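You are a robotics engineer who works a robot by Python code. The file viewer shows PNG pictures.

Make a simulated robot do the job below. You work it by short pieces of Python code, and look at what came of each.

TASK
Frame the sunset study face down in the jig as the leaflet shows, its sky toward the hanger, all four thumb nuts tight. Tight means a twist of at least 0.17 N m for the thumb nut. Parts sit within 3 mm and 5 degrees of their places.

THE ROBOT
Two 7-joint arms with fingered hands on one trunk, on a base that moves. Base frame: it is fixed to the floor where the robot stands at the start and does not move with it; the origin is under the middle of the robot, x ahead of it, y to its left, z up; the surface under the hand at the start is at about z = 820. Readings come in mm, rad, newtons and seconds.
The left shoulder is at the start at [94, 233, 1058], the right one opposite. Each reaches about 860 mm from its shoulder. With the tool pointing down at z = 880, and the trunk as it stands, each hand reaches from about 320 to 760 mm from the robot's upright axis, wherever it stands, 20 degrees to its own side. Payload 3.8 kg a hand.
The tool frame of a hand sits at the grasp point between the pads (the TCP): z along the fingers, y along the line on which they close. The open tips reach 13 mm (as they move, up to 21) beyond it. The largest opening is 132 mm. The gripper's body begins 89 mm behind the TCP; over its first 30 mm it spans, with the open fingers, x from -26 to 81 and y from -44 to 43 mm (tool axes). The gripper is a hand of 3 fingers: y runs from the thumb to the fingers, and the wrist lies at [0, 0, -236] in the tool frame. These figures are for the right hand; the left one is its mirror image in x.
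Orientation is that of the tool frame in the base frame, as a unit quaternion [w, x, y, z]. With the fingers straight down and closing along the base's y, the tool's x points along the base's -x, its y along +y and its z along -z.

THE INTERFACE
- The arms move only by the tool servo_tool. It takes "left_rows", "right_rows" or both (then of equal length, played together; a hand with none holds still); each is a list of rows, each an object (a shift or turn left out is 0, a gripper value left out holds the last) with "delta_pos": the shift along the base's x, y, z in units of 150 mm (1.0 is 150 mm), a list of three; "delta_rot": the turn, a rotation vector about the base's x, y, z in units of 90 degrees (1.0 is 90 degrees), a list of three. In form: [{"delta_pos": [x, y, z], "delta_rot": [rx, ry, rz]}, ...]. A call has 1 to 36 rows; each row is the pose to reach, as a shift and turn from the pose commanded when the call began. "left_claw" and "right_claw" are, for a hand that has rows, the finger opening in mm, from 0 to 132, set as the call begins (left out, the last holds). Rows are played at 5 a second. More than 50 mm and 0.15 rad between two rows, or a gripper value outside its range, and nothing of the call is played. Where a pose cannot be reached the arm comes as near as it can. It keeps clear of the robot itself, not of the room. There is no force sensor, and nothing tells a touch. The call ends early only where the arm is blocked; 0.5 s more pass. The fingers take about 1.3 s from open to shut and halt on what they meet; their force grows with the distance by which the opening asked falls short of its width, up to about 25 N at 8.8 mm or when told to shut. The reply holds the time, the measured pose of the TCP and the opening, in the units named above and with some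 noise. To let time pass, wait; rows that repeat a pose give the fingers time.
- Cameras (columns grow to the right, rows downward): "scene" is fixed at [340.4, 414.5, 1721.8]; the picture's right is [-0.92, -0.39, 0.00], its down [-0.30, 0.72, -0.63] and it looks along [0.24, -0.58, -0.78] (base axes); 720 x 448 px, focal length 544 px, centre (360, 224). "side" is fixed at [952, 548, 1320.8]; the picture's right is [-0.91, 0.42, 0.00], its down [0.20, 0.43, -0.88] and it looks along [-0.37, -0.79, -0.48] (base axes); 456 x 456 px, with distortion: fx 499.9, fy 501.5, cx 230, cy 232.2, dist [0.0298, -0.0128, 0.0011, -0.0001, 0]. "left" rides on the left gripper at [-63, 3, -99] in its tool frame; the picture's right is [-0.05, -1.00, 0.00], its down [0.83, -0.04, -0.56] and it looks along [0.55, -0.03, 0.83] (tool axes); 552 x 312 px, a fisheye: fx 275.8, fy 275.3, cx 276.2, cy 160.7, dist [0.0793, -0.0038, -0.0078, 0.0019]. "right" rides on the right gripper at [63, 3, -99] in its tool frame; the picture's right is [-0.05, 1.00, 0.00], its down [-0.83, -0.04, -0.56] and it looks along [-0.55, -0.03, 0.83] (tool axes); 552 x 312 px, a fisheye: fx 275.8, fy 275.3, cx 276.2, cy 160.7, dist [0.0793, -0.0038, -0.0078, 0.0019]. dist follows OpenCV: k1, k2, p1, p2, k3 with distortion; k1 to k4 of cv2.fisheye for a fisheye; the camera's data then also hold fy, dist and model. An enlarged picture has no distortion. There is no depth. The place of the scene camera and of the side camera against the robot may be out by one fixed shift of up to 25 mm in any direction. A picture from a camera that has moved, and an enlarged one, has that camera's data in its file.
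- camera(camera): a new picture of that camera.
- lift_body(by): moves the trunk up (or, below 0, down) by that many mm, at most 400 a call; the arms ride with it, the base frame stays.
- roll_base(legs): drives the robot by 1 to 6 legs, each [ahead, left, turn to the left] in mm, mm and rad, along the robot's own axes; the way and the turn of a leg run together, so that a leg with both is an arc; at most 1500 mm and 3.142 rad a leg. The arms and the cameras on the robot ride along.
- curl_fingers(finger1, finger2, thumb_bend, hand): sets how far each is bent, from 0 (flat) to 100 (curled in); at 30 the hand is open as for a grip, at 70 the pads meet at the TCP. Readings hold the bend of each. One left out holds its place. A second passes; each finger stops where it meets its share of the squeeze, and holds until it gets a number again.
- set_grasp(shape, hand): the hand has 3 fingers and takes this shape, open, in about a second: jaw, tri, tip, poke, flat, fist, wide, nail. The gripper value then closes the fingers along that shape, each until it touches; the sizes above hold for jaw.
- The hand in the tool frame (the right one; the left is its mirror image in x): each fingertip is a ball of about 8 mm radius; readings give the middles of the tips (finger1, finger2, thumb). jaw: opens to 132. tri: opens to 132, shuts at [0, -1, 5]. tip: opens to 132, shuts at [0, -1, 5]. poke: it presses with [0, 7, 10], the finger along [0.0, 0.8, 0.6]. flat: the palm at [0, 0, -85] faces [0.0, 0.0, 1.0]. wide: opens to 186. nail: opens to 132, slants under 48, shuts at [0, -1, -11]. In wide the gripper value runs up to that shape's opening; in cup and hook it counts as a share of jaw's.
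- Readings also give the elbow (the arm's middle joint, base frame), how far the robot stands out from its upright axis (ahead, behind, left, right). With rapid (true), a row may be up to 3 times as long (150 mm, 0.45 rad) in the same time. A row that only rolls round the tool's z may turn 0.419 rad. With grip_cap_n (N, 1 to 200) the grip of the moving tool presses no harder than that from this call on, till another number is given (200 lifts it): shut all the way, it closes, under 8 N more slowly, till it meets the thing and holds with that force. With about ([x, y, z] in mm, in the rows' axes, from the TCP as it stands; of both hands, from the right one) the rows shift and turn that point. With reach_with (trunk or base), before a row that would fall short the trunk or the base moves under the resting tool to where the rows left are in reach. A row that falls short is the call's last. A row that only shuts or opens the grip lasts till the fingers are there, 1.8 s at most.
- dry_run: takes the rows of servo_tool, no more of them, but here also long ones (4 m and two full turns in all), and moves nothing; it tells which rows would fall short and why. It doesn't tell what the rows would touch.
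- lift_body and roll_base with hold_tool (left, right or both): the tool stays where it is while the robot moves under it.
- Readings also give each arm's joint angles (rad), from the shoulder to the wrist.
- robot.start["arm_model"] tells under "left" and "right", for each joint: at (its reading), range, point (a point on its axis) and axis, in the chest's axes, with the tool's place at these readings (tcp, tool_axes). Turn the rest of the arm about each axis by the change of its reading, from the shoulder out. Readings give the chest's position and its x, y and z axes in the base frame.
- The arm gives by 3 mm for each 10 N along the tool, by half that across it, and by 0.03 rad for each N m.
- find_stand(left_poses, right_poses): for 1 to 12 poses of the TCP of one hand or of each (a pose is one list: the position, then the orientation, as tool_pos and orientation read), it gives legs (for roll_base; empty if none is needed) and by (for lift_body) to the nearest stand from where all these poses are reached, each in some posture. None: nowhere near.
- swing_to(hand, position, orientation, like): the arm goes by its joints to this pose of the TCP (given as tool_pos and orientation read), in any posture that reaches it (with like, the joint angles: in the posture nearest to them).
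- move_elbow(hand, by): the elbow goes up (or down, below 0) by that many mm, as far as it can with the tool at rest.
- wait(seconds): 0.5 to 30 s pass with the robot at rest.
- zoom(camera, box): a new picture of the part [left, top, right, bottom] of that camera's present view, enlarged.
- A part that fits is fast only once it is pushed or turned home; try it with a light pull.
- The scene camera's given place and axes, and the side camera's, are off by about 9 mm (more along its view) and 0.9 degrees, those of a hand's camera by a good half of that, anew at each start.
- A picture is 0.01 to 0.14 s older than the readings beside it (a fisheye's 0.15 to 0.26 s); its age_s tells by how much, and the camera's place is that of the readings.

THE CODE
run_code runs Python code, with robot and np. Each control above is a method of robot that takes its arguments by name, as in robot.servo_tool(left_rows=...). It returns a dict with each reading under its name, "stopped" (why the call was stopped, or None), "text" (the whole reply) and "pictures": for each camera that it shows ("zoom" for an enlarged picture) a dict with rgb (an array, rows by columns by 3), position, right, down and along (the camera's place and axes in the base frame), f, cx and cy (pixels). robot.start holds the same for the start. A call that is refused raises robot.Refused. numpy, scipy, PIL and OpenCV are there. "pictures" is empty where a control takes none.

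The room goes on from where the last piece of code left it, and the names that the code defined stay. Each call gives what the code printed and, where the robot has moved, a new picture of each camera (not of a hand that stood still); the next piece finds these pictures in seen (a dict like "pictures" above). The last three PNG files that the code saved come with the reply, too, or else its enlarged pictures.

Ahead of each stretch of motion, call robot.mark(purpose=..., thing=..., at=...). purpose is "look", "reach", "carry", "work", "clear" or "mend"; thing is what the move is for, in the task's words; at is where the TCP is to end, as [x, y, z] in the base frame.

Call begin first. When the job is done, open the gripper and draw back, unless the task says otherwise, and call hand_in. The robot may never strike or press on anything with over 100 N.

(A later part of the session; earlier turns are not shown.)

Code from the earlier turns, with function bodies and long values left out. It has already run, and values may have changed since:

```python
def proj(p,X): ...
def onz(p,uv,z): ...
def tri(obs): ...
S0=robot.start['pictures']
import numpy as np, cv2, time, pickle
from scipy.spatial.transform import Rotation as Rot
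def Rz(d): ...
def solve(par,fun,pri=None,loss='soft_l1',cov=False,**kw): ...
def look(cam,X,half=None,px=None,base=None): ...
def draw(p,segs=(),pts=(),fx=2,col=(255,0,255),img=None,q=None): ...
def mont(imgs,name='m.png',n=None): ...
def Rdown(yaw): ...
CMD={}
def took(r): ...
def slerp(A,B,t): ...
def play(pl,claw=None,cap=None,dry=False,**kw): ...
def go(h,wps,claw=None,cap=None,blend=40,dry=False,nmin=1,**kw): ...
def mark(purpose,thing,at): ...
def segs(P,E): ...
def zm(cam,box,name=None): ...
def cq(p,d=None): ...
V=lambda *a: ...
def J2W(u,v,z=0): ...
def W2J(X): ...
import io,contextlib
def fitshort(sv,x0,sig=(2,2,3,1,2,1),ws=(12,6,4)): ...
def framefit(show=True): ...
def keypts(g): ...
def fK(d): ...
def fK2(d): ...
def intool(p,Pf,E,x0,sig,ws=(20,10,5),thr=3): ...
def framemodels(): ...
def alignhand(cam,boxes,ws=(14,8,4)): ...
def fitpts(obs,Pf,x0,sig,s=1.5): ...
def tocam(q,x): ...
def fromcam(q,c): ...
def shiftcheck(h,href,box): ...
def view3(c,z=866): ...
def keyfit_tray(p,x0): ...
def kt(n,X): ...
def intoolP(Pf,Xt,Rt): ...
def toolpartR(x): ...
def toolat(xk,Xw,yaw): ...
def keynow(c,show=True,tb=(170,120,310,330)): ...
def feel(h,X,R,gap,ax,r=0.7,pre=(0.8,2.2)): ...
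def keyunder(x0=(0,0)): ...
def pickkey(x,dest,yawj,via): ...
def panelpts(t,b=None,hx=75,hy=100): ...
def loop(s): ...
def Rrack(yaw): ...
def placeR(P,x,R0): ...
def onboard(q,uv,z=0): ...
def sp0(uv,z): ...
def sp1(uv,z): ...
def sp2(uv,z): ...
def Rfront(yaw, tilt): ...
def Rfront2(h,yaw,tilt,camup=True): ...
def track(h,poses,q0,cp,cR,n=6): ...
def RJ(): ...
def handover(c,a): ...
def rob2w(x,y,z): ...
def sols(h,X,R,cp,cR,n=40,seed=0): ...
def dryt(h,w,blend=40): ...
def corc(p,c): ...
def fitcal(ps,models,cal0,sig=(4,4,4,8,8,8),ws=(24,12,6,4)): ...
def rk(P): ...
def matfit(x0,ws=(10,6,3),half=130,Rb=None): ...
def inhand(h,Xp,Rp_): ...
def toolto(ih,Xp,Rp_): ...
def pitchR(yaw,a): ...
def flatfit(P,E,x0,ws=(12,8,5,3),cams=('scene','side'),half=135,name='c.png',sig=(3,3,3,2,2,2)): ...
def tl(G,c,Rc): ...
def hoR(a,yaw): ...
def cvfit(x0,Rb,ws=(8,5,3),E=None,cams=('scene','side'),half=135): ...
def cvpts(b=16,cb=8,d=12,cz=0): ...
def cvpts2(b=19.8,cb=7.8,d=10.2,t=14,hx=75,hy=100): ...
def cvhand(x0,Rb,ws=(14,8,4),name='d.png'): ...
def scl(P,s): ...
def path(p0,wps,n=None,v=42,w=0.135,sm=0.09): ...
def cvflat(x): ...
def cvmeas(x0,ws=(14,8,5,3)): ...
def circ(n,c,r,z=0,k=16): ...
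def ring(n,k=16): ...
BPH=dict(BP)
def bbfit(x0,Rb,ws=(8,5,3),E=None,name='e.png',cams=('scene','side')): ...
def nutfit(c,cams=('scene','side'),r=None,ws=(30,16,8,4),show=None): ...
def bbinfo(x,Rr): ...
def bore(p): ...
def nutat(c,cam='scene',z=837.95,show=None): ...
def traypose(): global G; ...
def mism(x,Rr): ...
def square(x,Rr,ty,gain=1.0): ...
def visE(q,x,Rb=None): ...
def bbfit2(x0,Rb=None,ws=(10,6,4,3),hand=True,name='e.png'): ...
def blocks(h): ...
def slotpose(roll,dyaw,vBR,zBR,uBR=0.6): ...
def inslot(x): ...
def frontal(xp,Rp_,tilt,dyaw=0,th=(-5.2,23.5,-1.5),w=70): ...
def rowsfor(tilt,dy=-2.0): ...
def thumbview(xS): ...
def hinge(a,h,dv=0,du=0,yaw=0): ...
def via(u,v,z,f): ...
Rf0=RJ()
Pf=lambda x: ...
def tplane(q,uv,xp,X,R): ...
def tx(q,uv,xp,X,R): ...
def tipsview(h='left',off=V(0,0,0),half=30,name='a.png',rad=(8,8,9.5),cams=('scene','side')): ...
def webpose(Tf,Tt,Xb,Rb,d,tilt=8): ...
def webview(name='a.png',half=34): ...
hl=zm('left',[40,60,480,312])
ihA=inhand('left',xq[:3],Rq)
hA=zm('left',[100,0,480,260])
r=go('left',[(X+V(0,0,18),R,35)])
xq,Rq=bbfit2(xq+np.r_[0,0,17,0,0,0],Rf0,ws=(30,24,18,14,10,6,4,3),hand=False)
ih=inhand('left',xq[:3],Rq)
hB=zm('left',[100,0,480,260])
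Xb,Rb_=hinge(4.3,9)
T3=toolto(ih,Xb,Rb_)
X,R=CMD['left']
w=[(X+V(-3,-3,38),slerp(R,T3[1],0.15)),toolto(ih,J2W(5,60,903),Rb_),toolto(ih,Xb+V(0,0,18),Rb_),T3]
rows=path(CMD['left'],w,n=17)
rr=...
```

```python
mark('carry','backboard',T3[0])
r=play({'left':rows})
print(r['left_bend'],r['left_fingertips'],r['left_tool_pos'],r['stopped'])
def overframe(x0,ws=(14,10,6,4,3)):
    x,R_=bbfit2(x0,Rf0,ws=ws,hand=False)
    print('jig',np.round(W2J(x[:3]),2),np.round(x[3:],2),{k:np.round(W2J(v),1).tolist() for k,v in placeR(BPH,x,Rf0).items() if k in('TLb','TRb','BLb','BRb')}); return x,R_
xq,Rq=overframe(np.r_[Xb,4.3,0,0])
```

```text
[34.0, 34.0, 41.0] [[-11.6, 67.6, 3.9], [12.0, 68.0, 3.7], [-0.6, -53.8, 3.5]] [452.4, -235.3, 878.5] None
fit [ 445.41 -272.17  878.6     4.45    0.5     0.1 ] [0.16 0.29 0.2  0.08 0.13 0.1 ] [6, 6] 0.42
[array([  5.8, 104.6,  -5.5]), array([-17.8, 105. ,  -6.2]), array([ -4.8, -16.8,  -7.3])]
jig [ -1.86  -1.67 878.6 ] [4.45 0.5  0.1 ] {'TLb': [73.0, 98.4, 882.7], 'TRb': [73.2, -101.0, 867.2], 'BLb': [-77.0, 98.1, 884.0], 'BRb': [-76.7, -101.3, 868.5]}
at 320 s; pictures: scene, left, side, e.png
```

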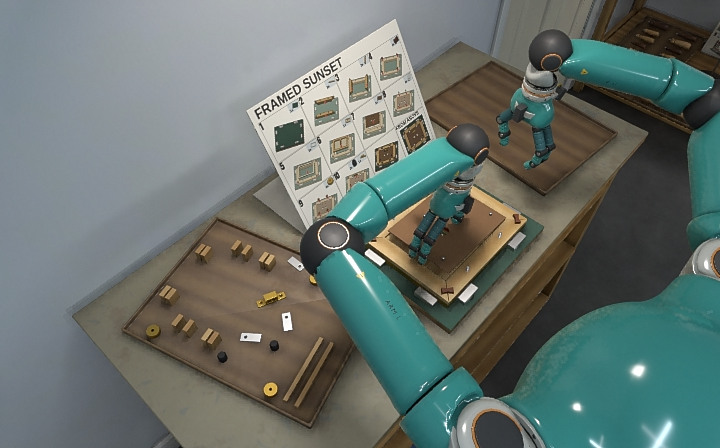

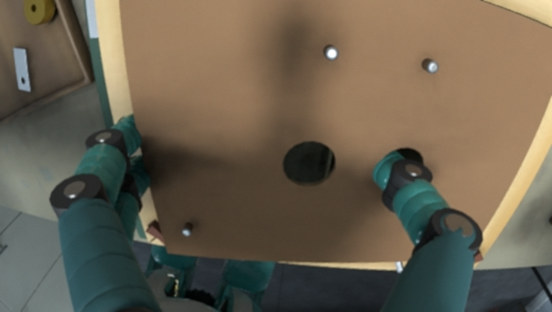

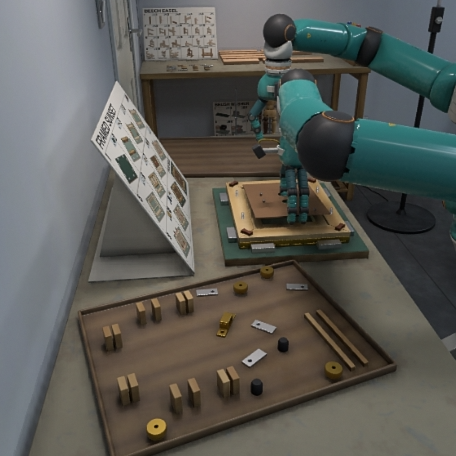

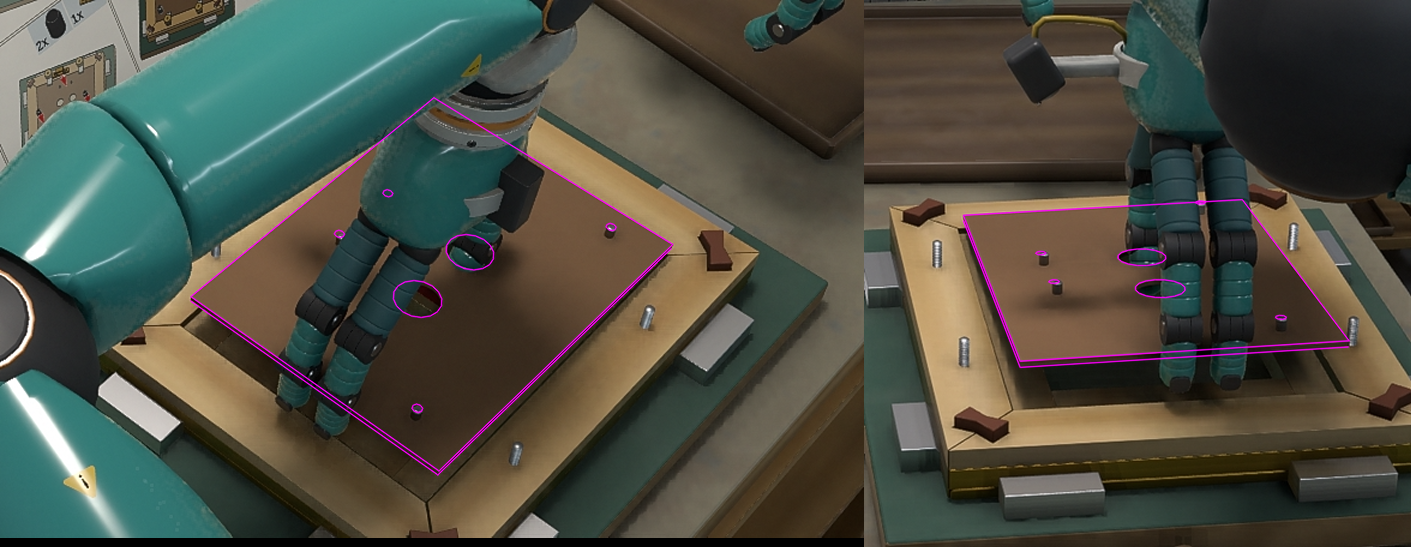

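```python
def fixto(h,x,R_,Xb,Rb_,g=0.75):
    X,R=CMD[h]; dR=slerp(np.eye(3),Rb_@R_.T,g); d=Xb-x[:3]; d=V(g*d[0],g*d[1],d[2]); return x[:3]+d+dR@(X-x[:3]),dR@R
Xb,Rb_=hinge(4.4,4.0,dv=0.2)
T=fixto('left',xq,Rq,Xb,Rb_,0.8)
r=go('left',[(T[0],T[1],15)])
print(r['left_tool_pos'],r['stopped'])
xq,Rq=overframe(np.r_[Xb,4.4,0,0],ws=(6,4,3))
p=zm('right',[150,20,400,170]); mont([draw(p,segs(placeR(BPH,xq,Rf0),visE(cq(p),xq,Rf0)),fx=1.6)],'b.png',n=1)
```

```text
[454.6, -233.2, 874.1] None
fit [ 447.49 -271.22  874.62    4.1     0.19    0.11] [0.16 0.29 0.21 0.08 0.13 0.1 ] [6, 6] 0.44
[array([  5.4, 105.8,  -5.7]), array([-18.2, 106.1,  -6.4]), array([ -5. , -15.7,  -7.6])]
jig [ -0.22  -0.08 874.62] [4.1  0.19 0.11] {'TLb': [74.6, 100.0, 878.5], 'TRb': [75.0, -99.4, 864.2], 'BLb': [-75.4, 99.7, 879.0], 'BRb': [-75.0, -99.8, 864.7]}
at 320 s; pictures: scene, left, side, e.png, b.png
```

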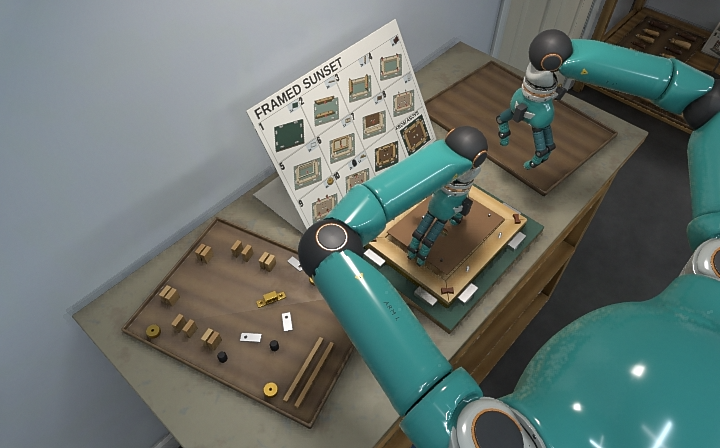

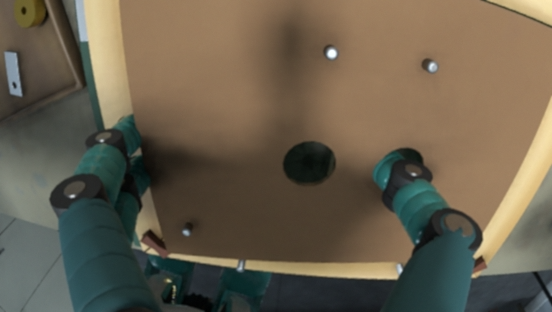

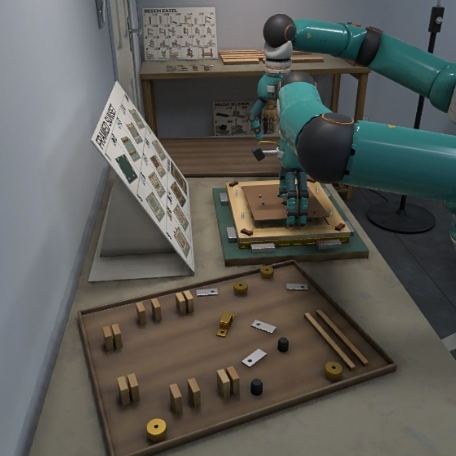

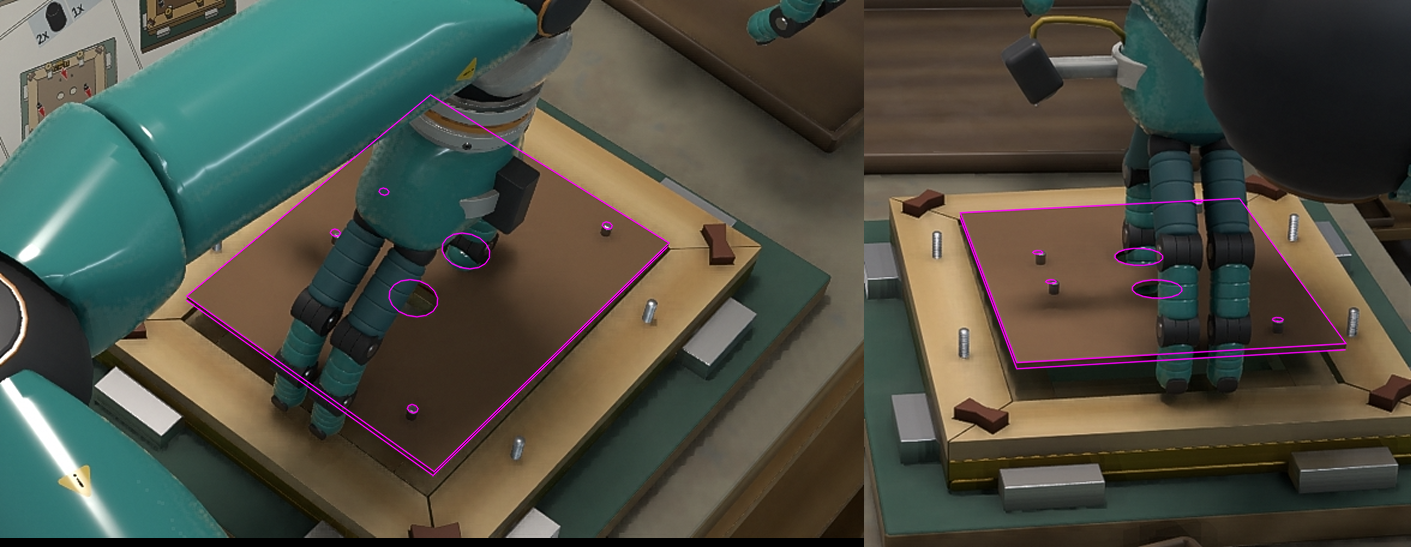

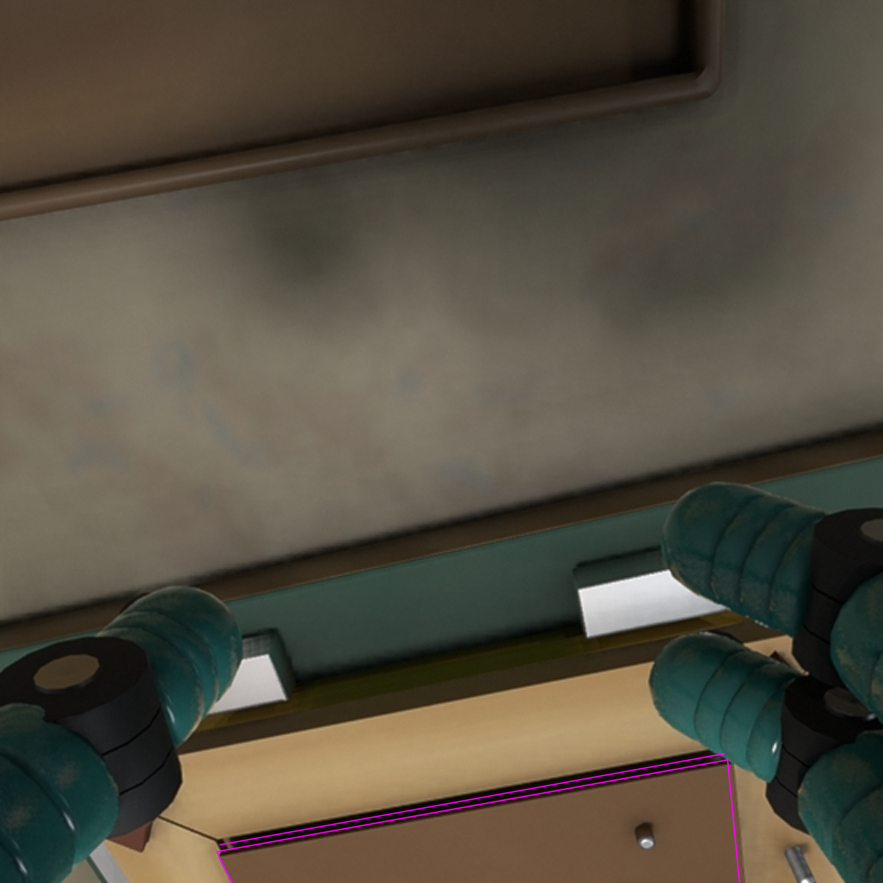

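```python
X,R=CMD['left']
mark('carry','backboard',X+V(0,0,-4.6))
r=play({'left':[(X+V(0,0,-2.3),R),(X+V(0,0,-4.6),R)]})
print(r['left_tool_pos'],r['stopped'])
xq,Rq=overframe(xq+np.r_[0,0,-4.5,0,0,0],ws=(6,4,3))
```

```text
[453.3, -235.5, 871.2] None
fit [ 447.56 -272.12  870.78    3.95    0.14    0.06] [0.16 0.28 0.2  0.08 0.14 0.1 ] [6, 6] 0.47
[array([  4.6, 104.1,  -4.6]), array([-19. , 104.4,  -5.3]), array([ -5.9, -17.4,  -6.3])]
jig [  0.15  -0.9  870.78] [3.95 0.14 0.06] {'TLb': [75.0, 99.2, 874.5], 'TRb': [75.2, -100.4, 860.7], 'BLb': [-75.0, 99.0, 874.9], 'BRb': [-74.8, -100.5, 861.1]}
at 321 s; pictures: scene, left, side, e.png
```

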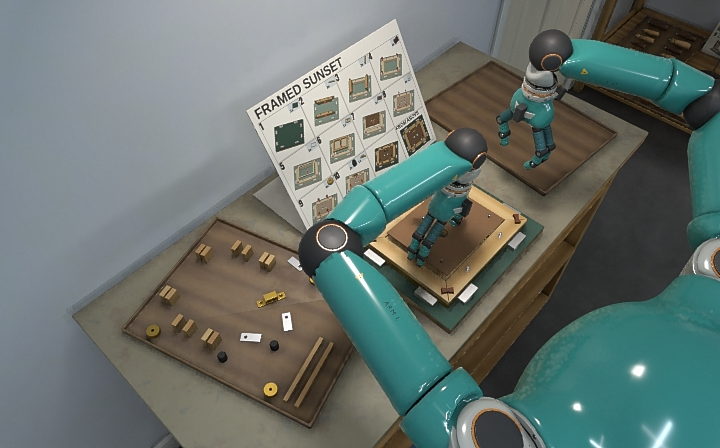

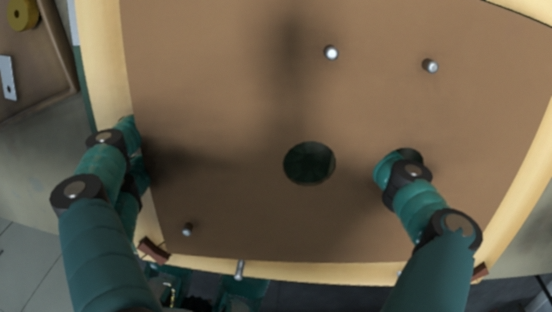

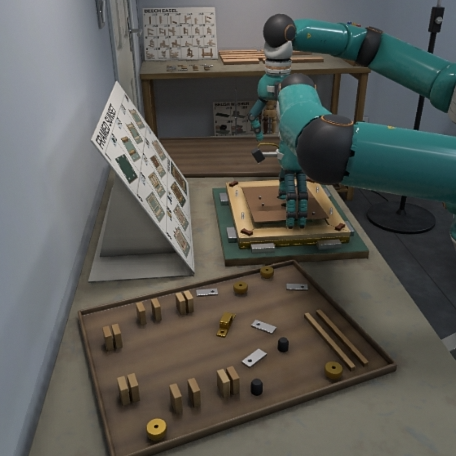

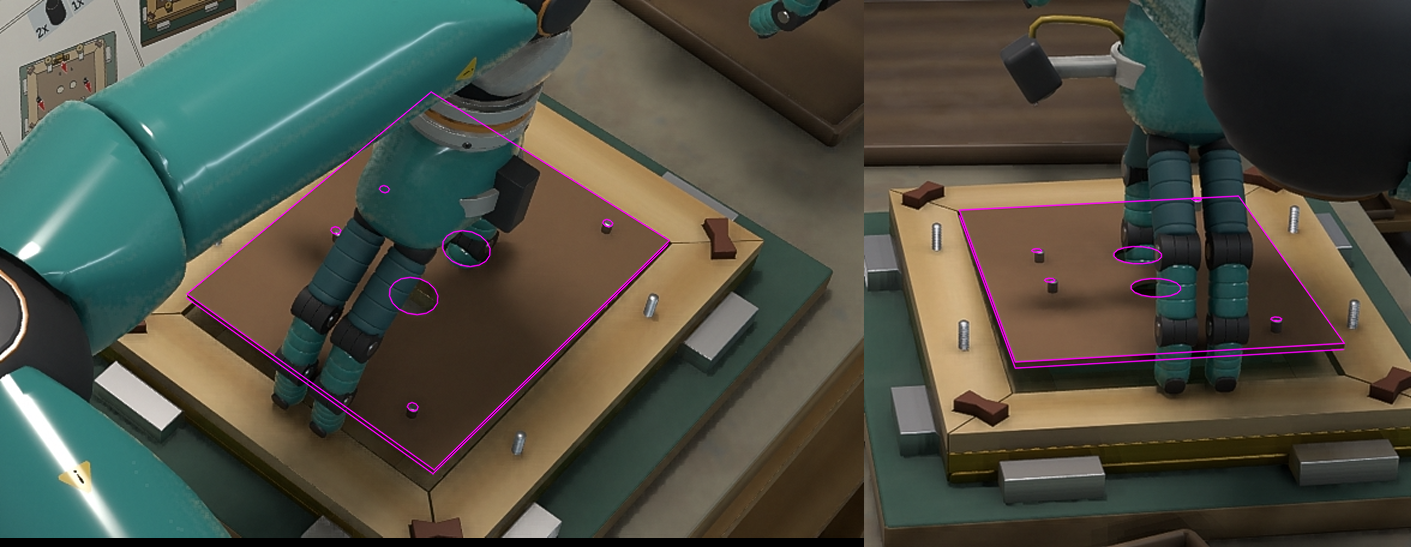

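```python
mark('clear','backboard',CMD['left'][0]+V(0,0,30))
r=robot.curl_fingers(finger1=31.8,finger2=31.8,thumb_bend=38.8,hand='left'); took(r)
print(r['left_bend'],r['left_fingertips'],r['left_tool_pos'])
xq,Rq=overframe(np.r_[J2W(0,-0.5,863),0.3,0,0],ws=(24,18,12,8,5,3))
```

```text
[31.0, 29.0, 38.0] [[-11.8, 72.3, 3.7], [11.8, 76.9, 0.8], [0.0, -58.0, 3.0]] [454.6, -235.1, 869.0]
fit [ 446.86 -272.15  862.17   -0.61    0.12   -0.14] [0.21 0.34 0.28 0.08 0.19 0.14] [6, 6] 2.89
[array([  6. , 109.8,  11.1]), array([-17.8, 113.9,  13.6]), array([ -4.6, -20. ,  -1.5])]
jig [ -0.5   -1.16 862.17] [-0.61  0.12 -0.14] {'TLb': [74.7, 98.6, 858.0], 'TRb': [74.3, -101.4, 860.1], 'BLb': [-75.3, 99.0, 858.3], 'BRb': [-75.7, -101.0, 860.4]}
at 322 s; pictures: scene, left, side, e.png
```

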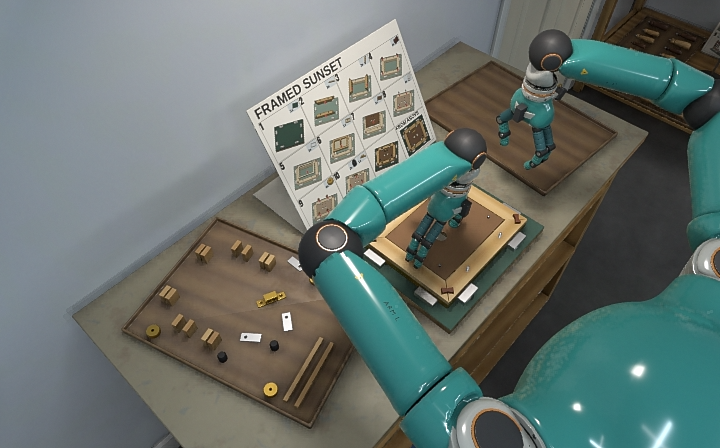

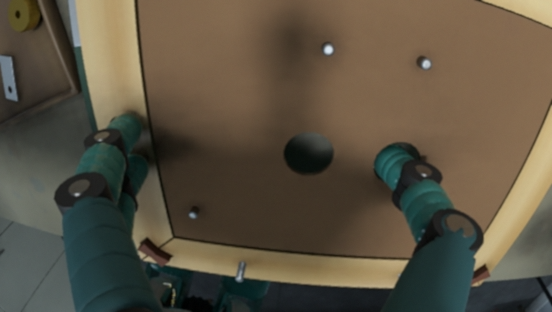

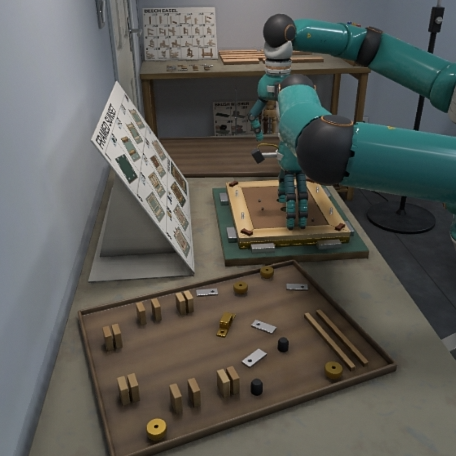

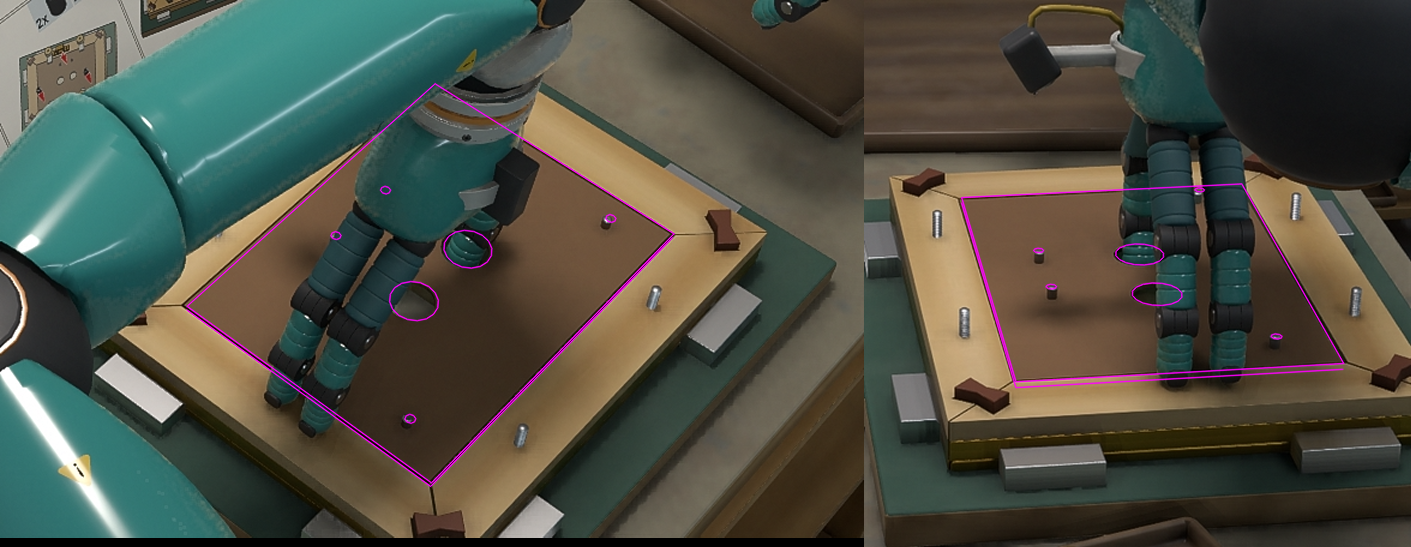

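```python
def ims_(lst,name,n=2): mont(lst,name,n=n)
l1=zm('side',[118,150,178,215]); l2=zm('side',[140,195,200,260])
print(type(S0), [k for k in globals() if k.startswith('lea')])
a=zm('scene',[225,300,345,410]); b=zm('side',[185,255,330,400])
mont([draw(a,[],fx=1.3),draw(b,[],fx=1.9)],'a.png',n=2)
import os,glob
print(sorted(glob.glob('*.png'))[:80])
```

```text
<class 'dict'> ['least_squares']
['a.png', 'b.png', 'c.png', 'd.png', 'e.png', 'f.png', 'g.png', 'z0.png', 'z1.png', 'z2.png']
at 322 s; pictures: a.png
```

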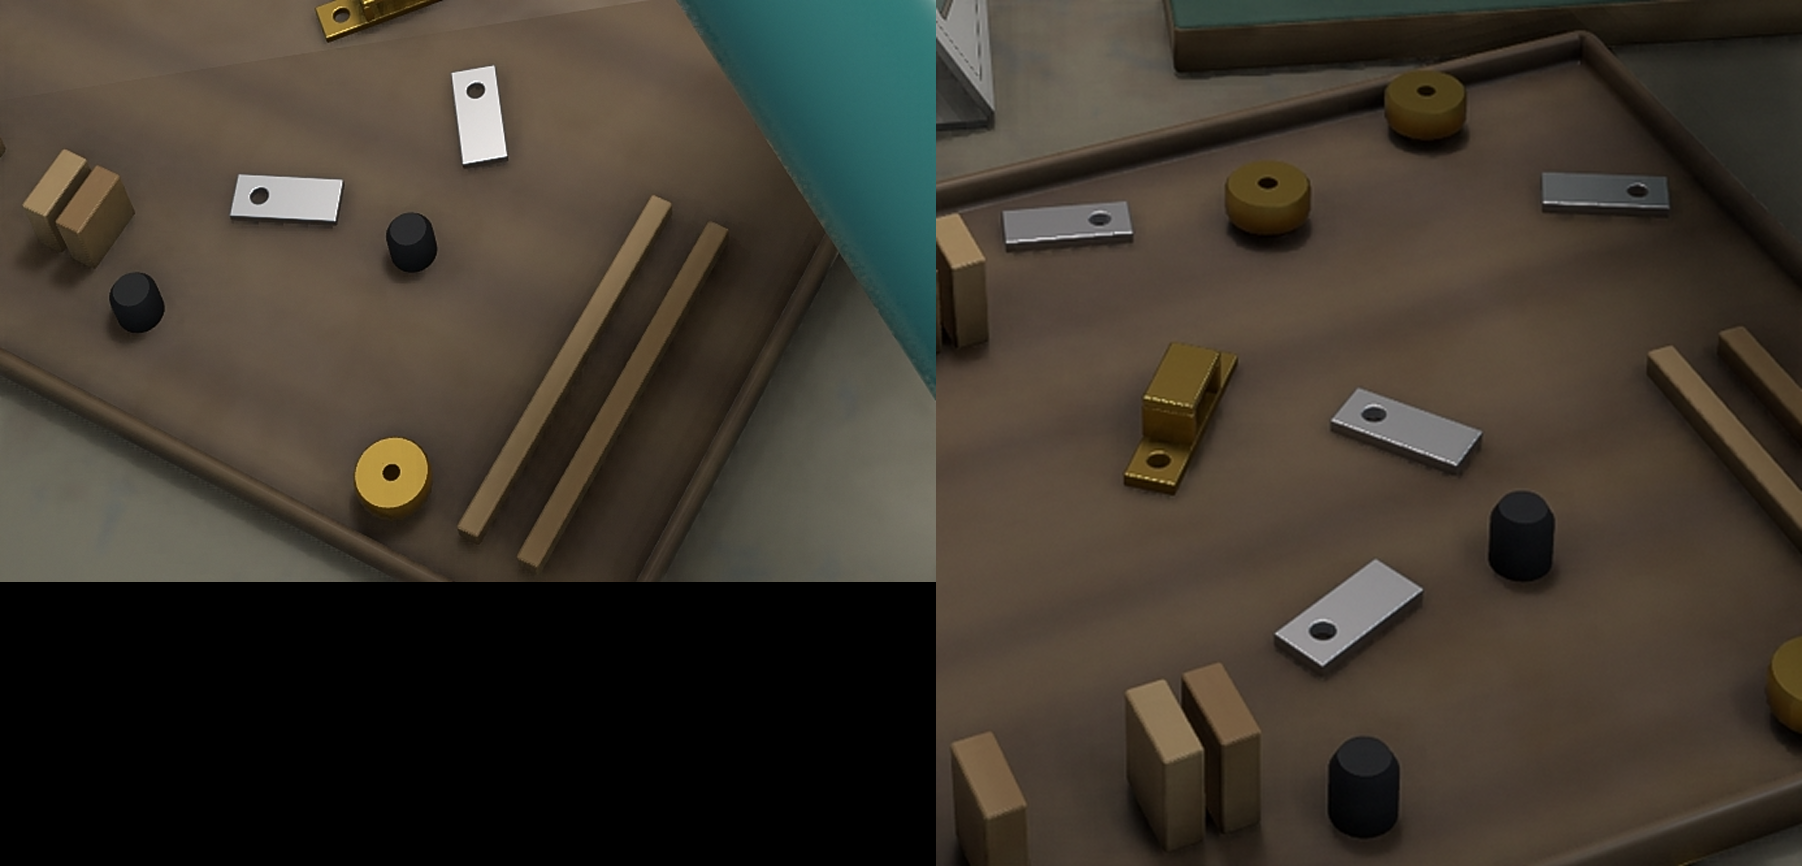

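```python
def tr_new(p):
    p=np.array(p[:2],float)-V(655.04,174.77,0)[:2]; c,s=np.cos(np.radians(13.36)),np.sin(np.radians(13.36)); return np.array([c*p[0]-s*p[1]+620.15,s*p[0]+c*p[1]+158.98])
CLP={k:np.r_[tr_new(v[:2]),v[2]+13.36] for k,v in dict(c1=(719.3,83,-175.3),c2=(661.4,40.8,113.3),c3=(675,-89,-32.1),c4=(544.3,-1.9,-45.1)).items()}
print(CLP)
def clipP(x,L=36.5,Wd=15.3,t=2.8,hx=-9.6,hr=2.9):
    "x: centre x,y,z of top face, yaw of the tail (deg)"
    R=Rz(x[3]); c=V(*x[:3]); P={}
    for k,(a,b) in dict(A=(-1,-1),B=(1,-1),C=(1,1),D=(-1,1)).items():
        P[k]=c+R@V(a*L/2,b*Wd/2,0); P[k+'b']=P[k]-V(0,0,t)
    for i in range(12): P['h%d'%i]=c+R@V(hx+hr*np.cos(i*np.pi/6),hr*np.sin(i*np.pi/6),0)
    return P
ECL=[('A','B'),('B','C'),('C','D'),('D','A')]; ECB=[('Ab','Bb'),('Bb','Cb'),('Cb','Db'),('Db','Ab')]; ECH=[('h%d'%i,'h%d'%((i+1)%12)) for i in range(12)]
ims=[]
for k in CLP:
    x_=np.r_[CLP[k][:2],827.1,CLP[k][2]]
    for cam in ('scene','side'):
        p=look(cam,x_[:3],half=26); ims.append(draw(p,segs(clipP(x_),ECL+ECH),fx=0.9))
mont(ims,'a.png',n=4)
```

```text
{'c1': array([ 703.88,   84.54, -161.94]), 'c2': array([657.29,  30.11, 126.66]), 'c3': array([700.52, -93.04, -18.74]), 'c4': array([553.23, -38.5 , -31.74])}
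at 322 s; pictures: none, as the robot has not moved
```

View /tmp/nonexistent.png

```text
The path /tmp/nonexistent.png does not exist. Please provide a valid path.
```

```python
mont([ims[i] for i in (0,1,2,3)],'a.png',n=2); mont([ims[i] for i in (4,5,6,7)],'b.png',n=2)
```

```text
at 322 s; pictures: a.png, b.png
```

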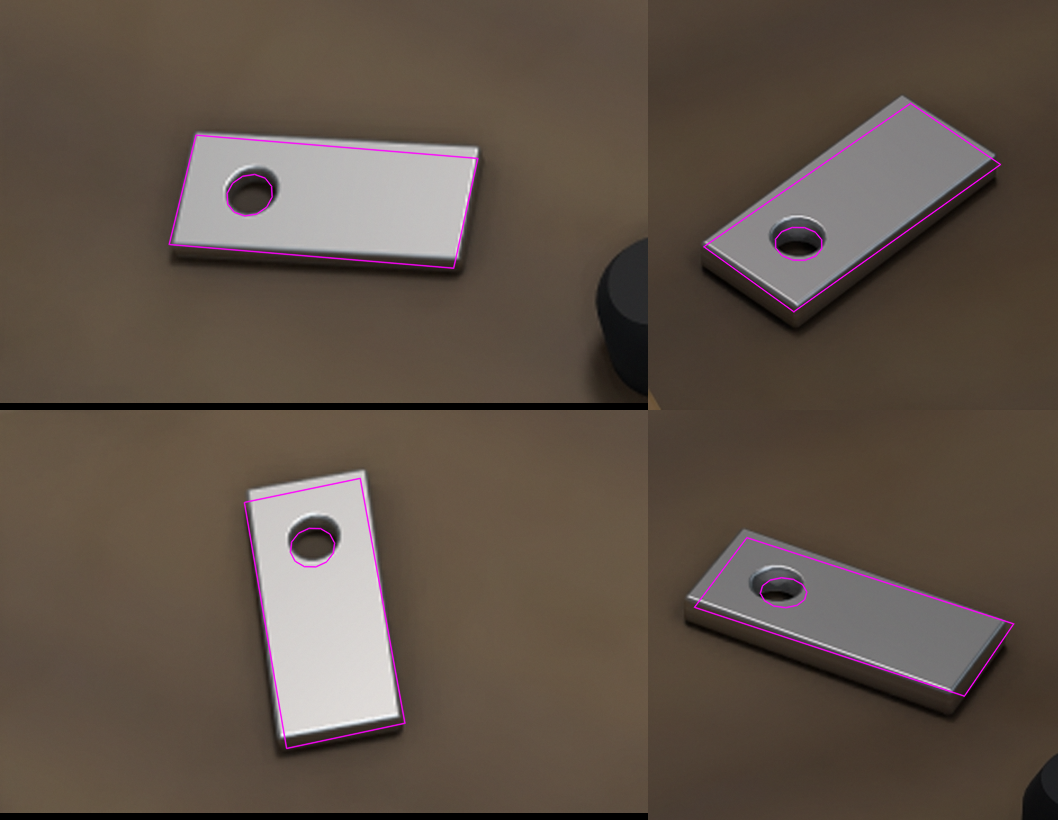

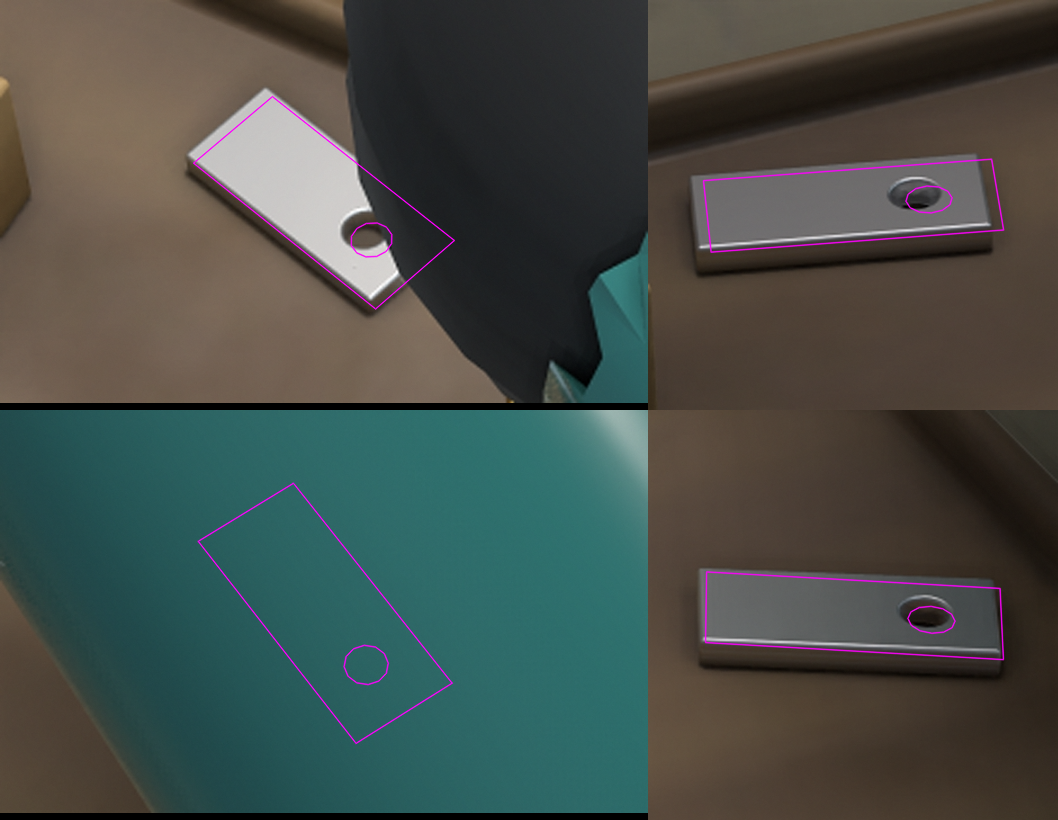

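```python
pcs={}
for k in CLP:
    for cam in ('scene','side'): pcs[k,cam]=cq(look(cam,np.r_[CLP[k][:2],827.1],half=26))
O={('c1','scene',0,0):[(197,133),(479,148),(459,259),(171,245),(251,190)],('c1','side',648,0):[(902,96),(995,155),(798,305),(702,243),(797,237)],
('c2','scene',0,410):[(248,490),(365,470),(400,716),(280,738),(314,537)],('c2','side',648,410):[(744,529),(1005,621),(953,691),(687,597),(777,583)],
('c3','side',648,0):[(692,177),(977,155),(990,224),(698,247),(914,193)],('c3','scene',0,0):[(266,88),(188,154),(370,298)],('c4','side',648,410):[(700,569),(994,580),(1000,650),(700,638),(925,612)]}
def cl_pts(d,k):
    x_=np.r_[d[k][:2],d['g'][0],d[k][2]]; P=clipP(x_,d['g'][1],d['g'][2],d['g'][4],d['g'][3]); return [P[a] for a in 'ABCD']+[V(*x_[:3])+Rz(x_[3])@V(d['g'][3],0,0)],P
def fcl(d):
    out=[]
    for (k,cam,ox,oy),uvs in O.items():
        pr_=np.array([proj(pcs[k,cam],X_) for X_ in cl_pts(d,k)[0]]).reshape(5,2)
        for uv in uvs:
            e=pr_-(np.array(uv)-(ox,oy))/0.9; out+=list(e[np.argmin((e**2).sum(1))]/1.5)
    for k,uv,ox,oy in (('c1',(797,328),648,0),('c2',(952,715),648,410),('c3',(698,274),648,0)):
        P=cl_pts(d,k)[1]; pr_=np.array([proj(pcs[k,'side'],P[a+'b']) for a in 'ABCD']).reshape(4,2); e=pr_-(np.array(uv)-(ox,oy))/0.9; out+=list(e[np.argmin((e**2).sum(1))]/2)
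    return np.array(out)
par_={k:np.array(v) for k,v in CLP.items()}; par_['g']=np.array([827.5,36.5,15.3,-9.6,3.5])
s_=solve(par_,fcl,{'g':(par_['g'],[3,3,3,3,3])}); print({k:np.round(v,2) for k,v in s_.items()},np.abs(fcl(s_)).mean())
ims=[]
ST0={'FL':(93,54.5),'FR':(93,-54.5),'NL':(-93,54.5),'NR':(-93,-54.5)}
pst={}
for cam in ('scene','side'):
    for k,(u,v) in ST0.items():
        p=look(cam,J2W(u,v,870),half=14); pst[k,cam]=p
        ims.append(draw(p,[(J2W(u,v,862.75),J2W(u,v,877))],fx=0.7))
mont(ims[:4],'a.png',n=2); mont(ims[4:],'b.png',n=2)
```

```text
{'c1': array([ 703.87,   83.85, -160.08]), 'c2': array([657.85,  29.12, 124.68]), 'c3': array([701.92, -94.  , -18.36]), 'c4': array([553.54, -39.33, -30.27]), 'g': array([827.65,  36.44,  15.32,  -9.58,   3.73])} 0.5502282166485833
at 322 s; pictures: a.png, b.png
```

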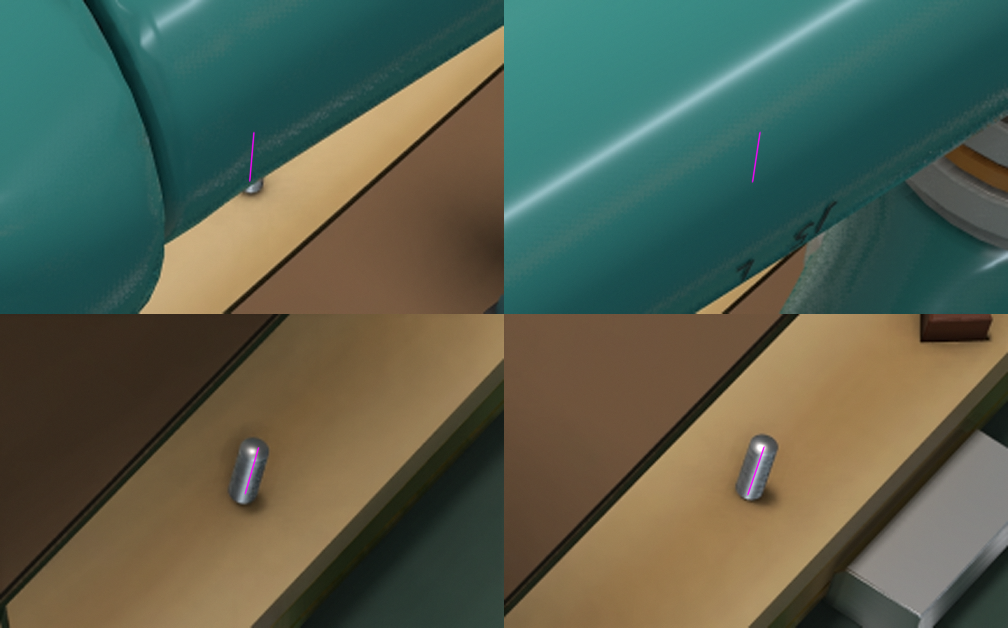

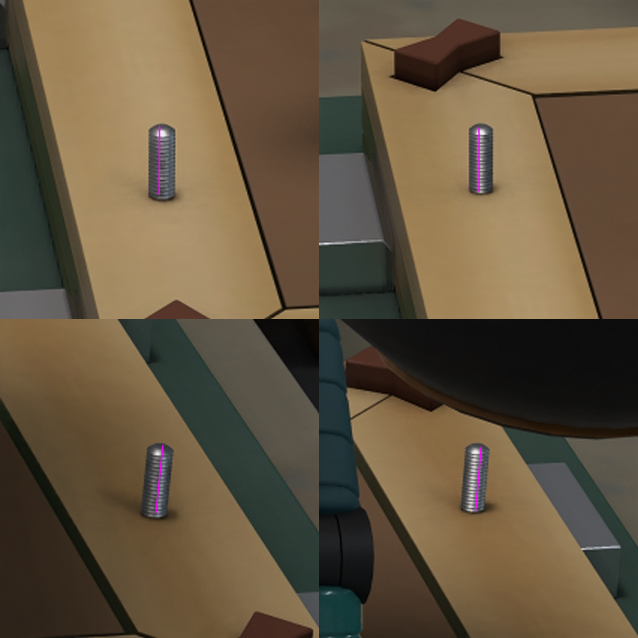

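```python
CLP={k:s_[k] for k in ('c1','c2','c3','c4')}; CZ=827.65
STUD={'FL':(92.45,54.5),'FR':(92.45,-55.4),'NL':(-92.45,54.65),'NR':(-92.45,-55.35)}
qb=cq(b); qa=cq(a)
def sb(uv,z): return onz(qb,(np.array(uv)-(936,0))/1.9,z)
def sa(uv,z): return onz(qa,np.array(uv)/1.3,z)
print('rim corner',sb((1582,34),834),'near rim',sb((1800,238),834),sa((835,240),834),sa((645,578),834),'right rim',sb((940,186),834),sb((1370,81),834),'left rim',sa((2,354),834),sa((440,575),834))
print('n2',sb((1268,183),837.95),'n3',sb((1426,91),837.95),'n1',sa((391,472),837.95))
print('b2',tri([(qa,np.array((412,228))/1.3),(qb,(np.array((1522,508))-(936,0))/1.9)]))
print('b1',tri([(qa,np.array((133,289))/1.3),(qb,(np.array((1364,756))-(936,0))/1.9)]))
print('hg',tri([(qa,np.array((341,15))/1.3),(qb,(np.array((1158,460))-(936,0))/1.9)]))
print('battens',sa((662,203),830),sa((468,530),830),sa((718,228),830),sa((530,560),830))
print('blocks',sb((1160,690),851.6),sb((1222,672),851.6),sb((1245,740),851.6),sb((1185,758),851.6),sb((985,262),851.6),sb((957,222),851.6))
```

```text
rim corner [ 519.91 -106.77  834.  ] near rim [522.1   12.81 834.  ] [522.09  26.81 834.  ] [531.21 156.3  834.  ] right rim [ 731.56 -118.08  834.  ] [ 592.64 -112.28  834.  ] left rim [759.15 172.81 834.  ] [591.03 180.84 834.  ]
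n2 [647.66 -72.41 837.95] n3 [583.01 -94.61 837.95] n1 [620.22 158.71 837.95]
b2 (array([654.58,  81.49, 839.24]), [0.022913978947463665, 0.022913978947357555])
b1 (array([729.13, 137.91, 840.16]), [0.06590118007043161, 0.06590118007041268])
hg (array([722.36,  13.42, 827.84]), [0.10841608955981465, 0.10841608955971808])
battens [583.15  35.83 830.  ] [590.77 163.45 830.  ] [561.48  36.73 830.  ] [568.12 164.29 830.  ]
blocks [766.28 110.24 851.6 ] [751.38 111.27 851.6 ] [755.88 132.11 851.6 ] [769.96 131.15 851.6 ] [741.81 -55.48 851.6 ] [741.88 -76.01 851.6 ]
at 322 s; pictures: none, as the robot has not moved
```

```python
X,R=CMD['left']; c=CLP['c2']; Rc=Rdown(c[2]-180)
mark('clear','backboard',X+V(0,0,35))
w=[(X+V(0,0,38),R),(V(c[0]-25,c[1]-35,915),Rc),(V(c[0],c[1],890),Rc)]
rows=path(CMD['left'],w)
with contextlib.redirect_stdout(io.StringIO()): rr=play({'left':rows},dry=True)
print(len(rows),rr['text'][:40])
mark('reach','clip',V(c[0],c[1],826))
r=play({'left':rows})
r=robot.set_grasp(shape='nail',hand='left'); took(r)
print(r['left_fingertips'],r['left_grip_width'])
r=play({'left':path(CMD['left'],[(V(c[0],c[1],838),Rc)],n=6)},{'left':26},cap=16)
print(r['left_tool_pos'],r['left_fingertips'],r['left_grip_width'],r['left_bend'])
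h=zm('left',[190,70,370,230]); s=look('scene',V(c[0],c[1],840),half=45); d_=look('side',V(c[0],c[1],840),half=45)
Pc=clipP(np.r_[c[:2],CZ,c[2]],36.44,15.32,3.6)
mont([draw(h,segs(Pc,ECL+ECH),fx=1.5),draw(d_,[],fx=1.8)],'a.png',n=2); mont([draw(s,[],fx=1.6)],'b.png',n=1)
```

```text
11 every row is in reach
left fingertips at
[[-12.3, 74.3, 5.7], [12.1, 73.5, 4.8], [0.3, -74.7, 4.1]] 130.9
[657.7, 29.2, 836.0] [[-11.0, 22.1, -11.9], [11.6, 23.1, -9.7], [0.3, -33.5, -10.6]] 43.5 [66.0, 66.0, 96.0]
at 328 s; pictures: scene, left, side, a.png, b.png
```

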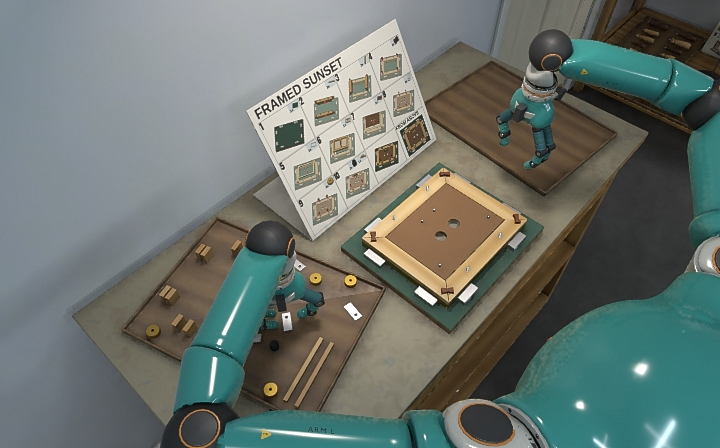

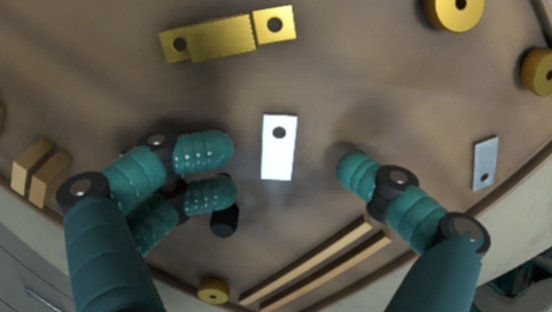

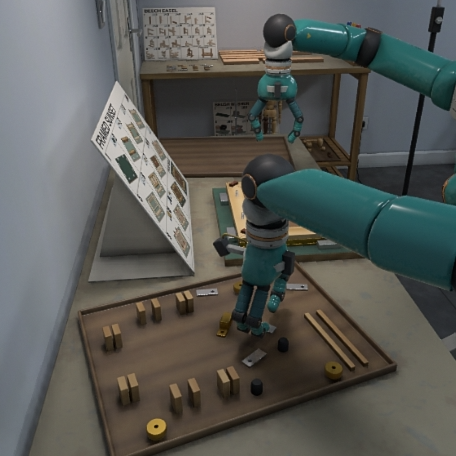

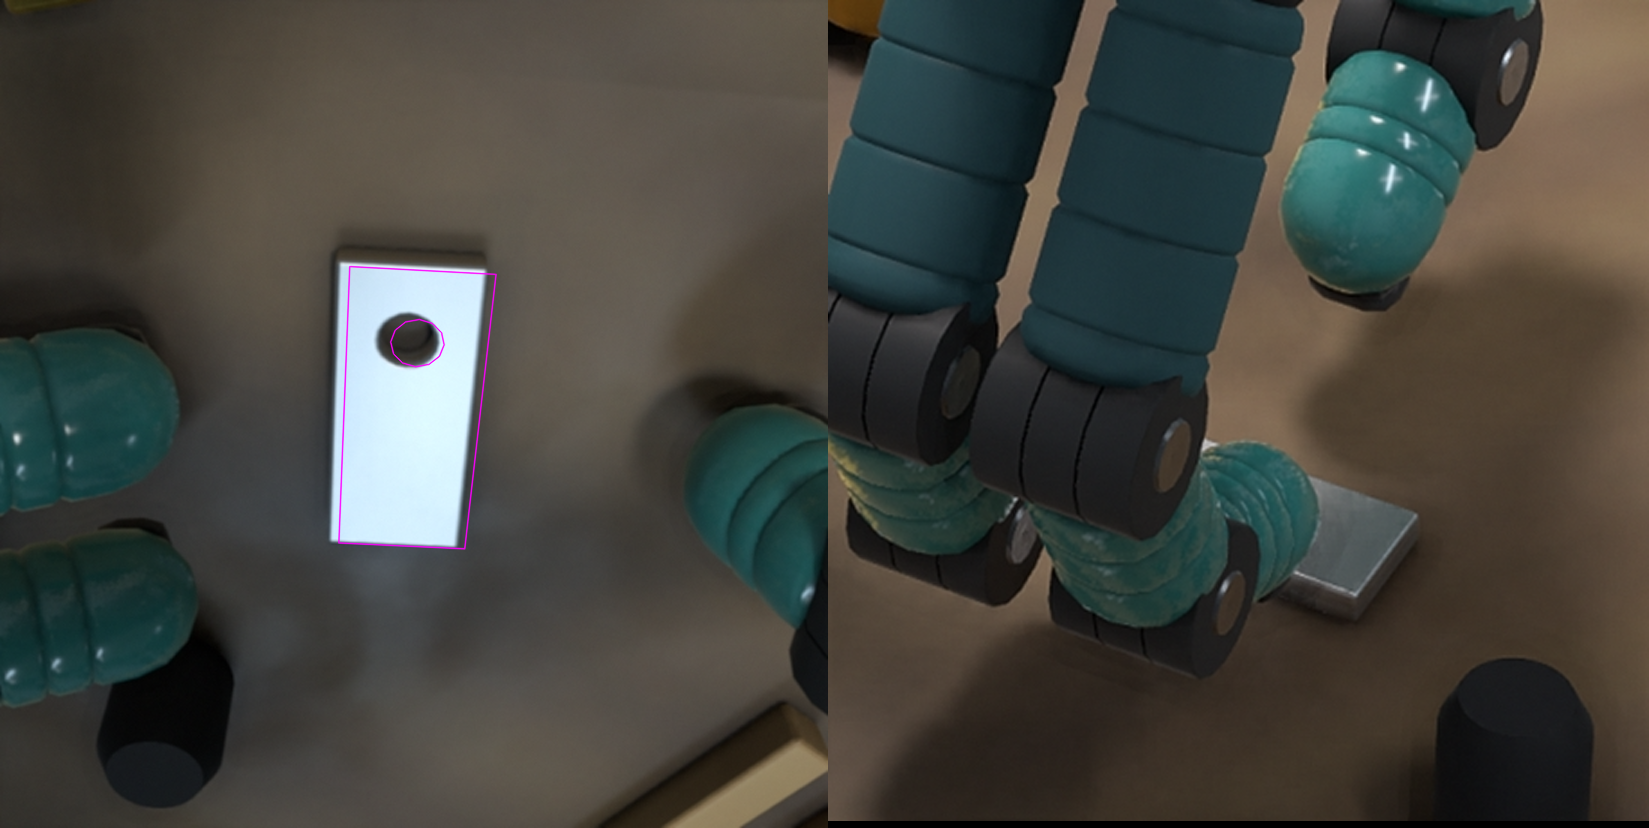

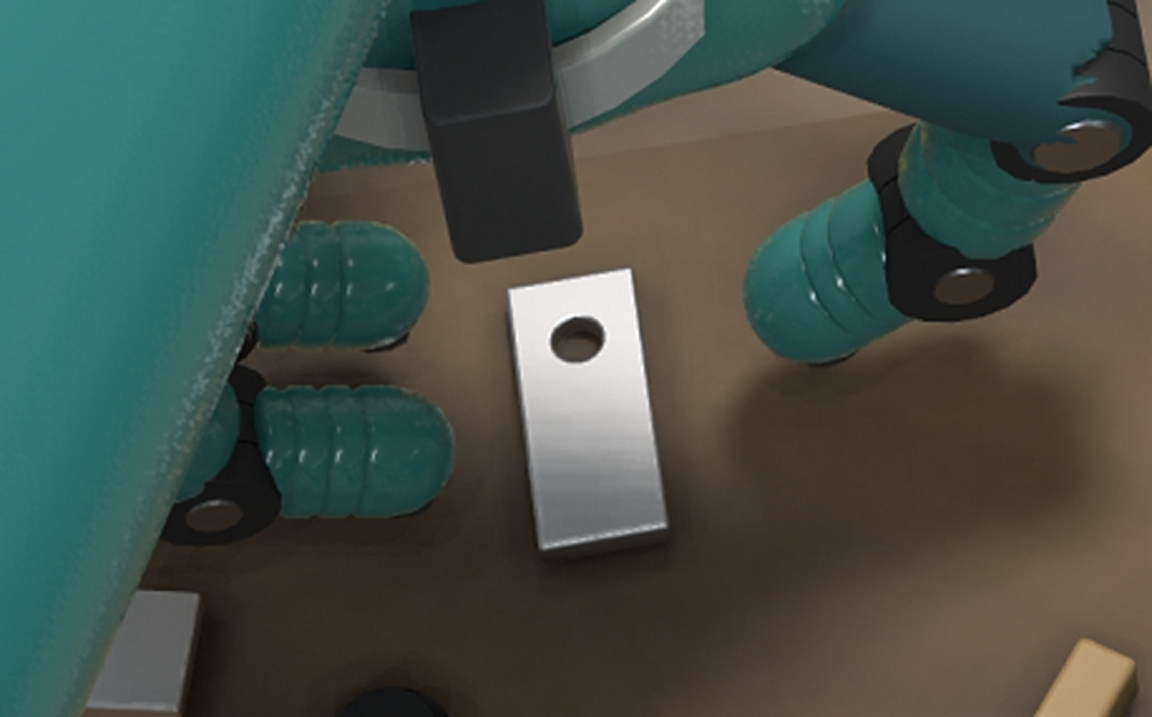

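```python
X,R=CMD['left']
r=play({'left':[(X+V(0,0,-3),R),(X+V(0,0,-6),R),(X+V(0,0,-8),R)]})
print(r['left_tool_pos'],r['left_fingertips'],r['left_grip_width'],r['left_bend'])
HBX=[225,95,335,215]
def clipview(c,z=832,name='a.png',half=32):
    h=zm('left',HBX); s=look('scene',V(c[0],c[1],z),half=half); d_=look('side',V(c[0],c[1],z),half=half)
    mont([draw(h,[],fx=1.3),draw(d_,[],fx=1.55),draw(s,[],fx=1.5)],name,n=2); return h,s,d_
h,s,d_=clipview(c)
```

```text
[658.6, 28.7, 830.3] [[-11.8, 21.5, -11.3], [11.7, 20.9, -10.0], [0.1, -22.1, -12.7]] 25.7 [67.0, 67.0, 51.0]
at 329 s; pictures: scene, left, side, a.png
```

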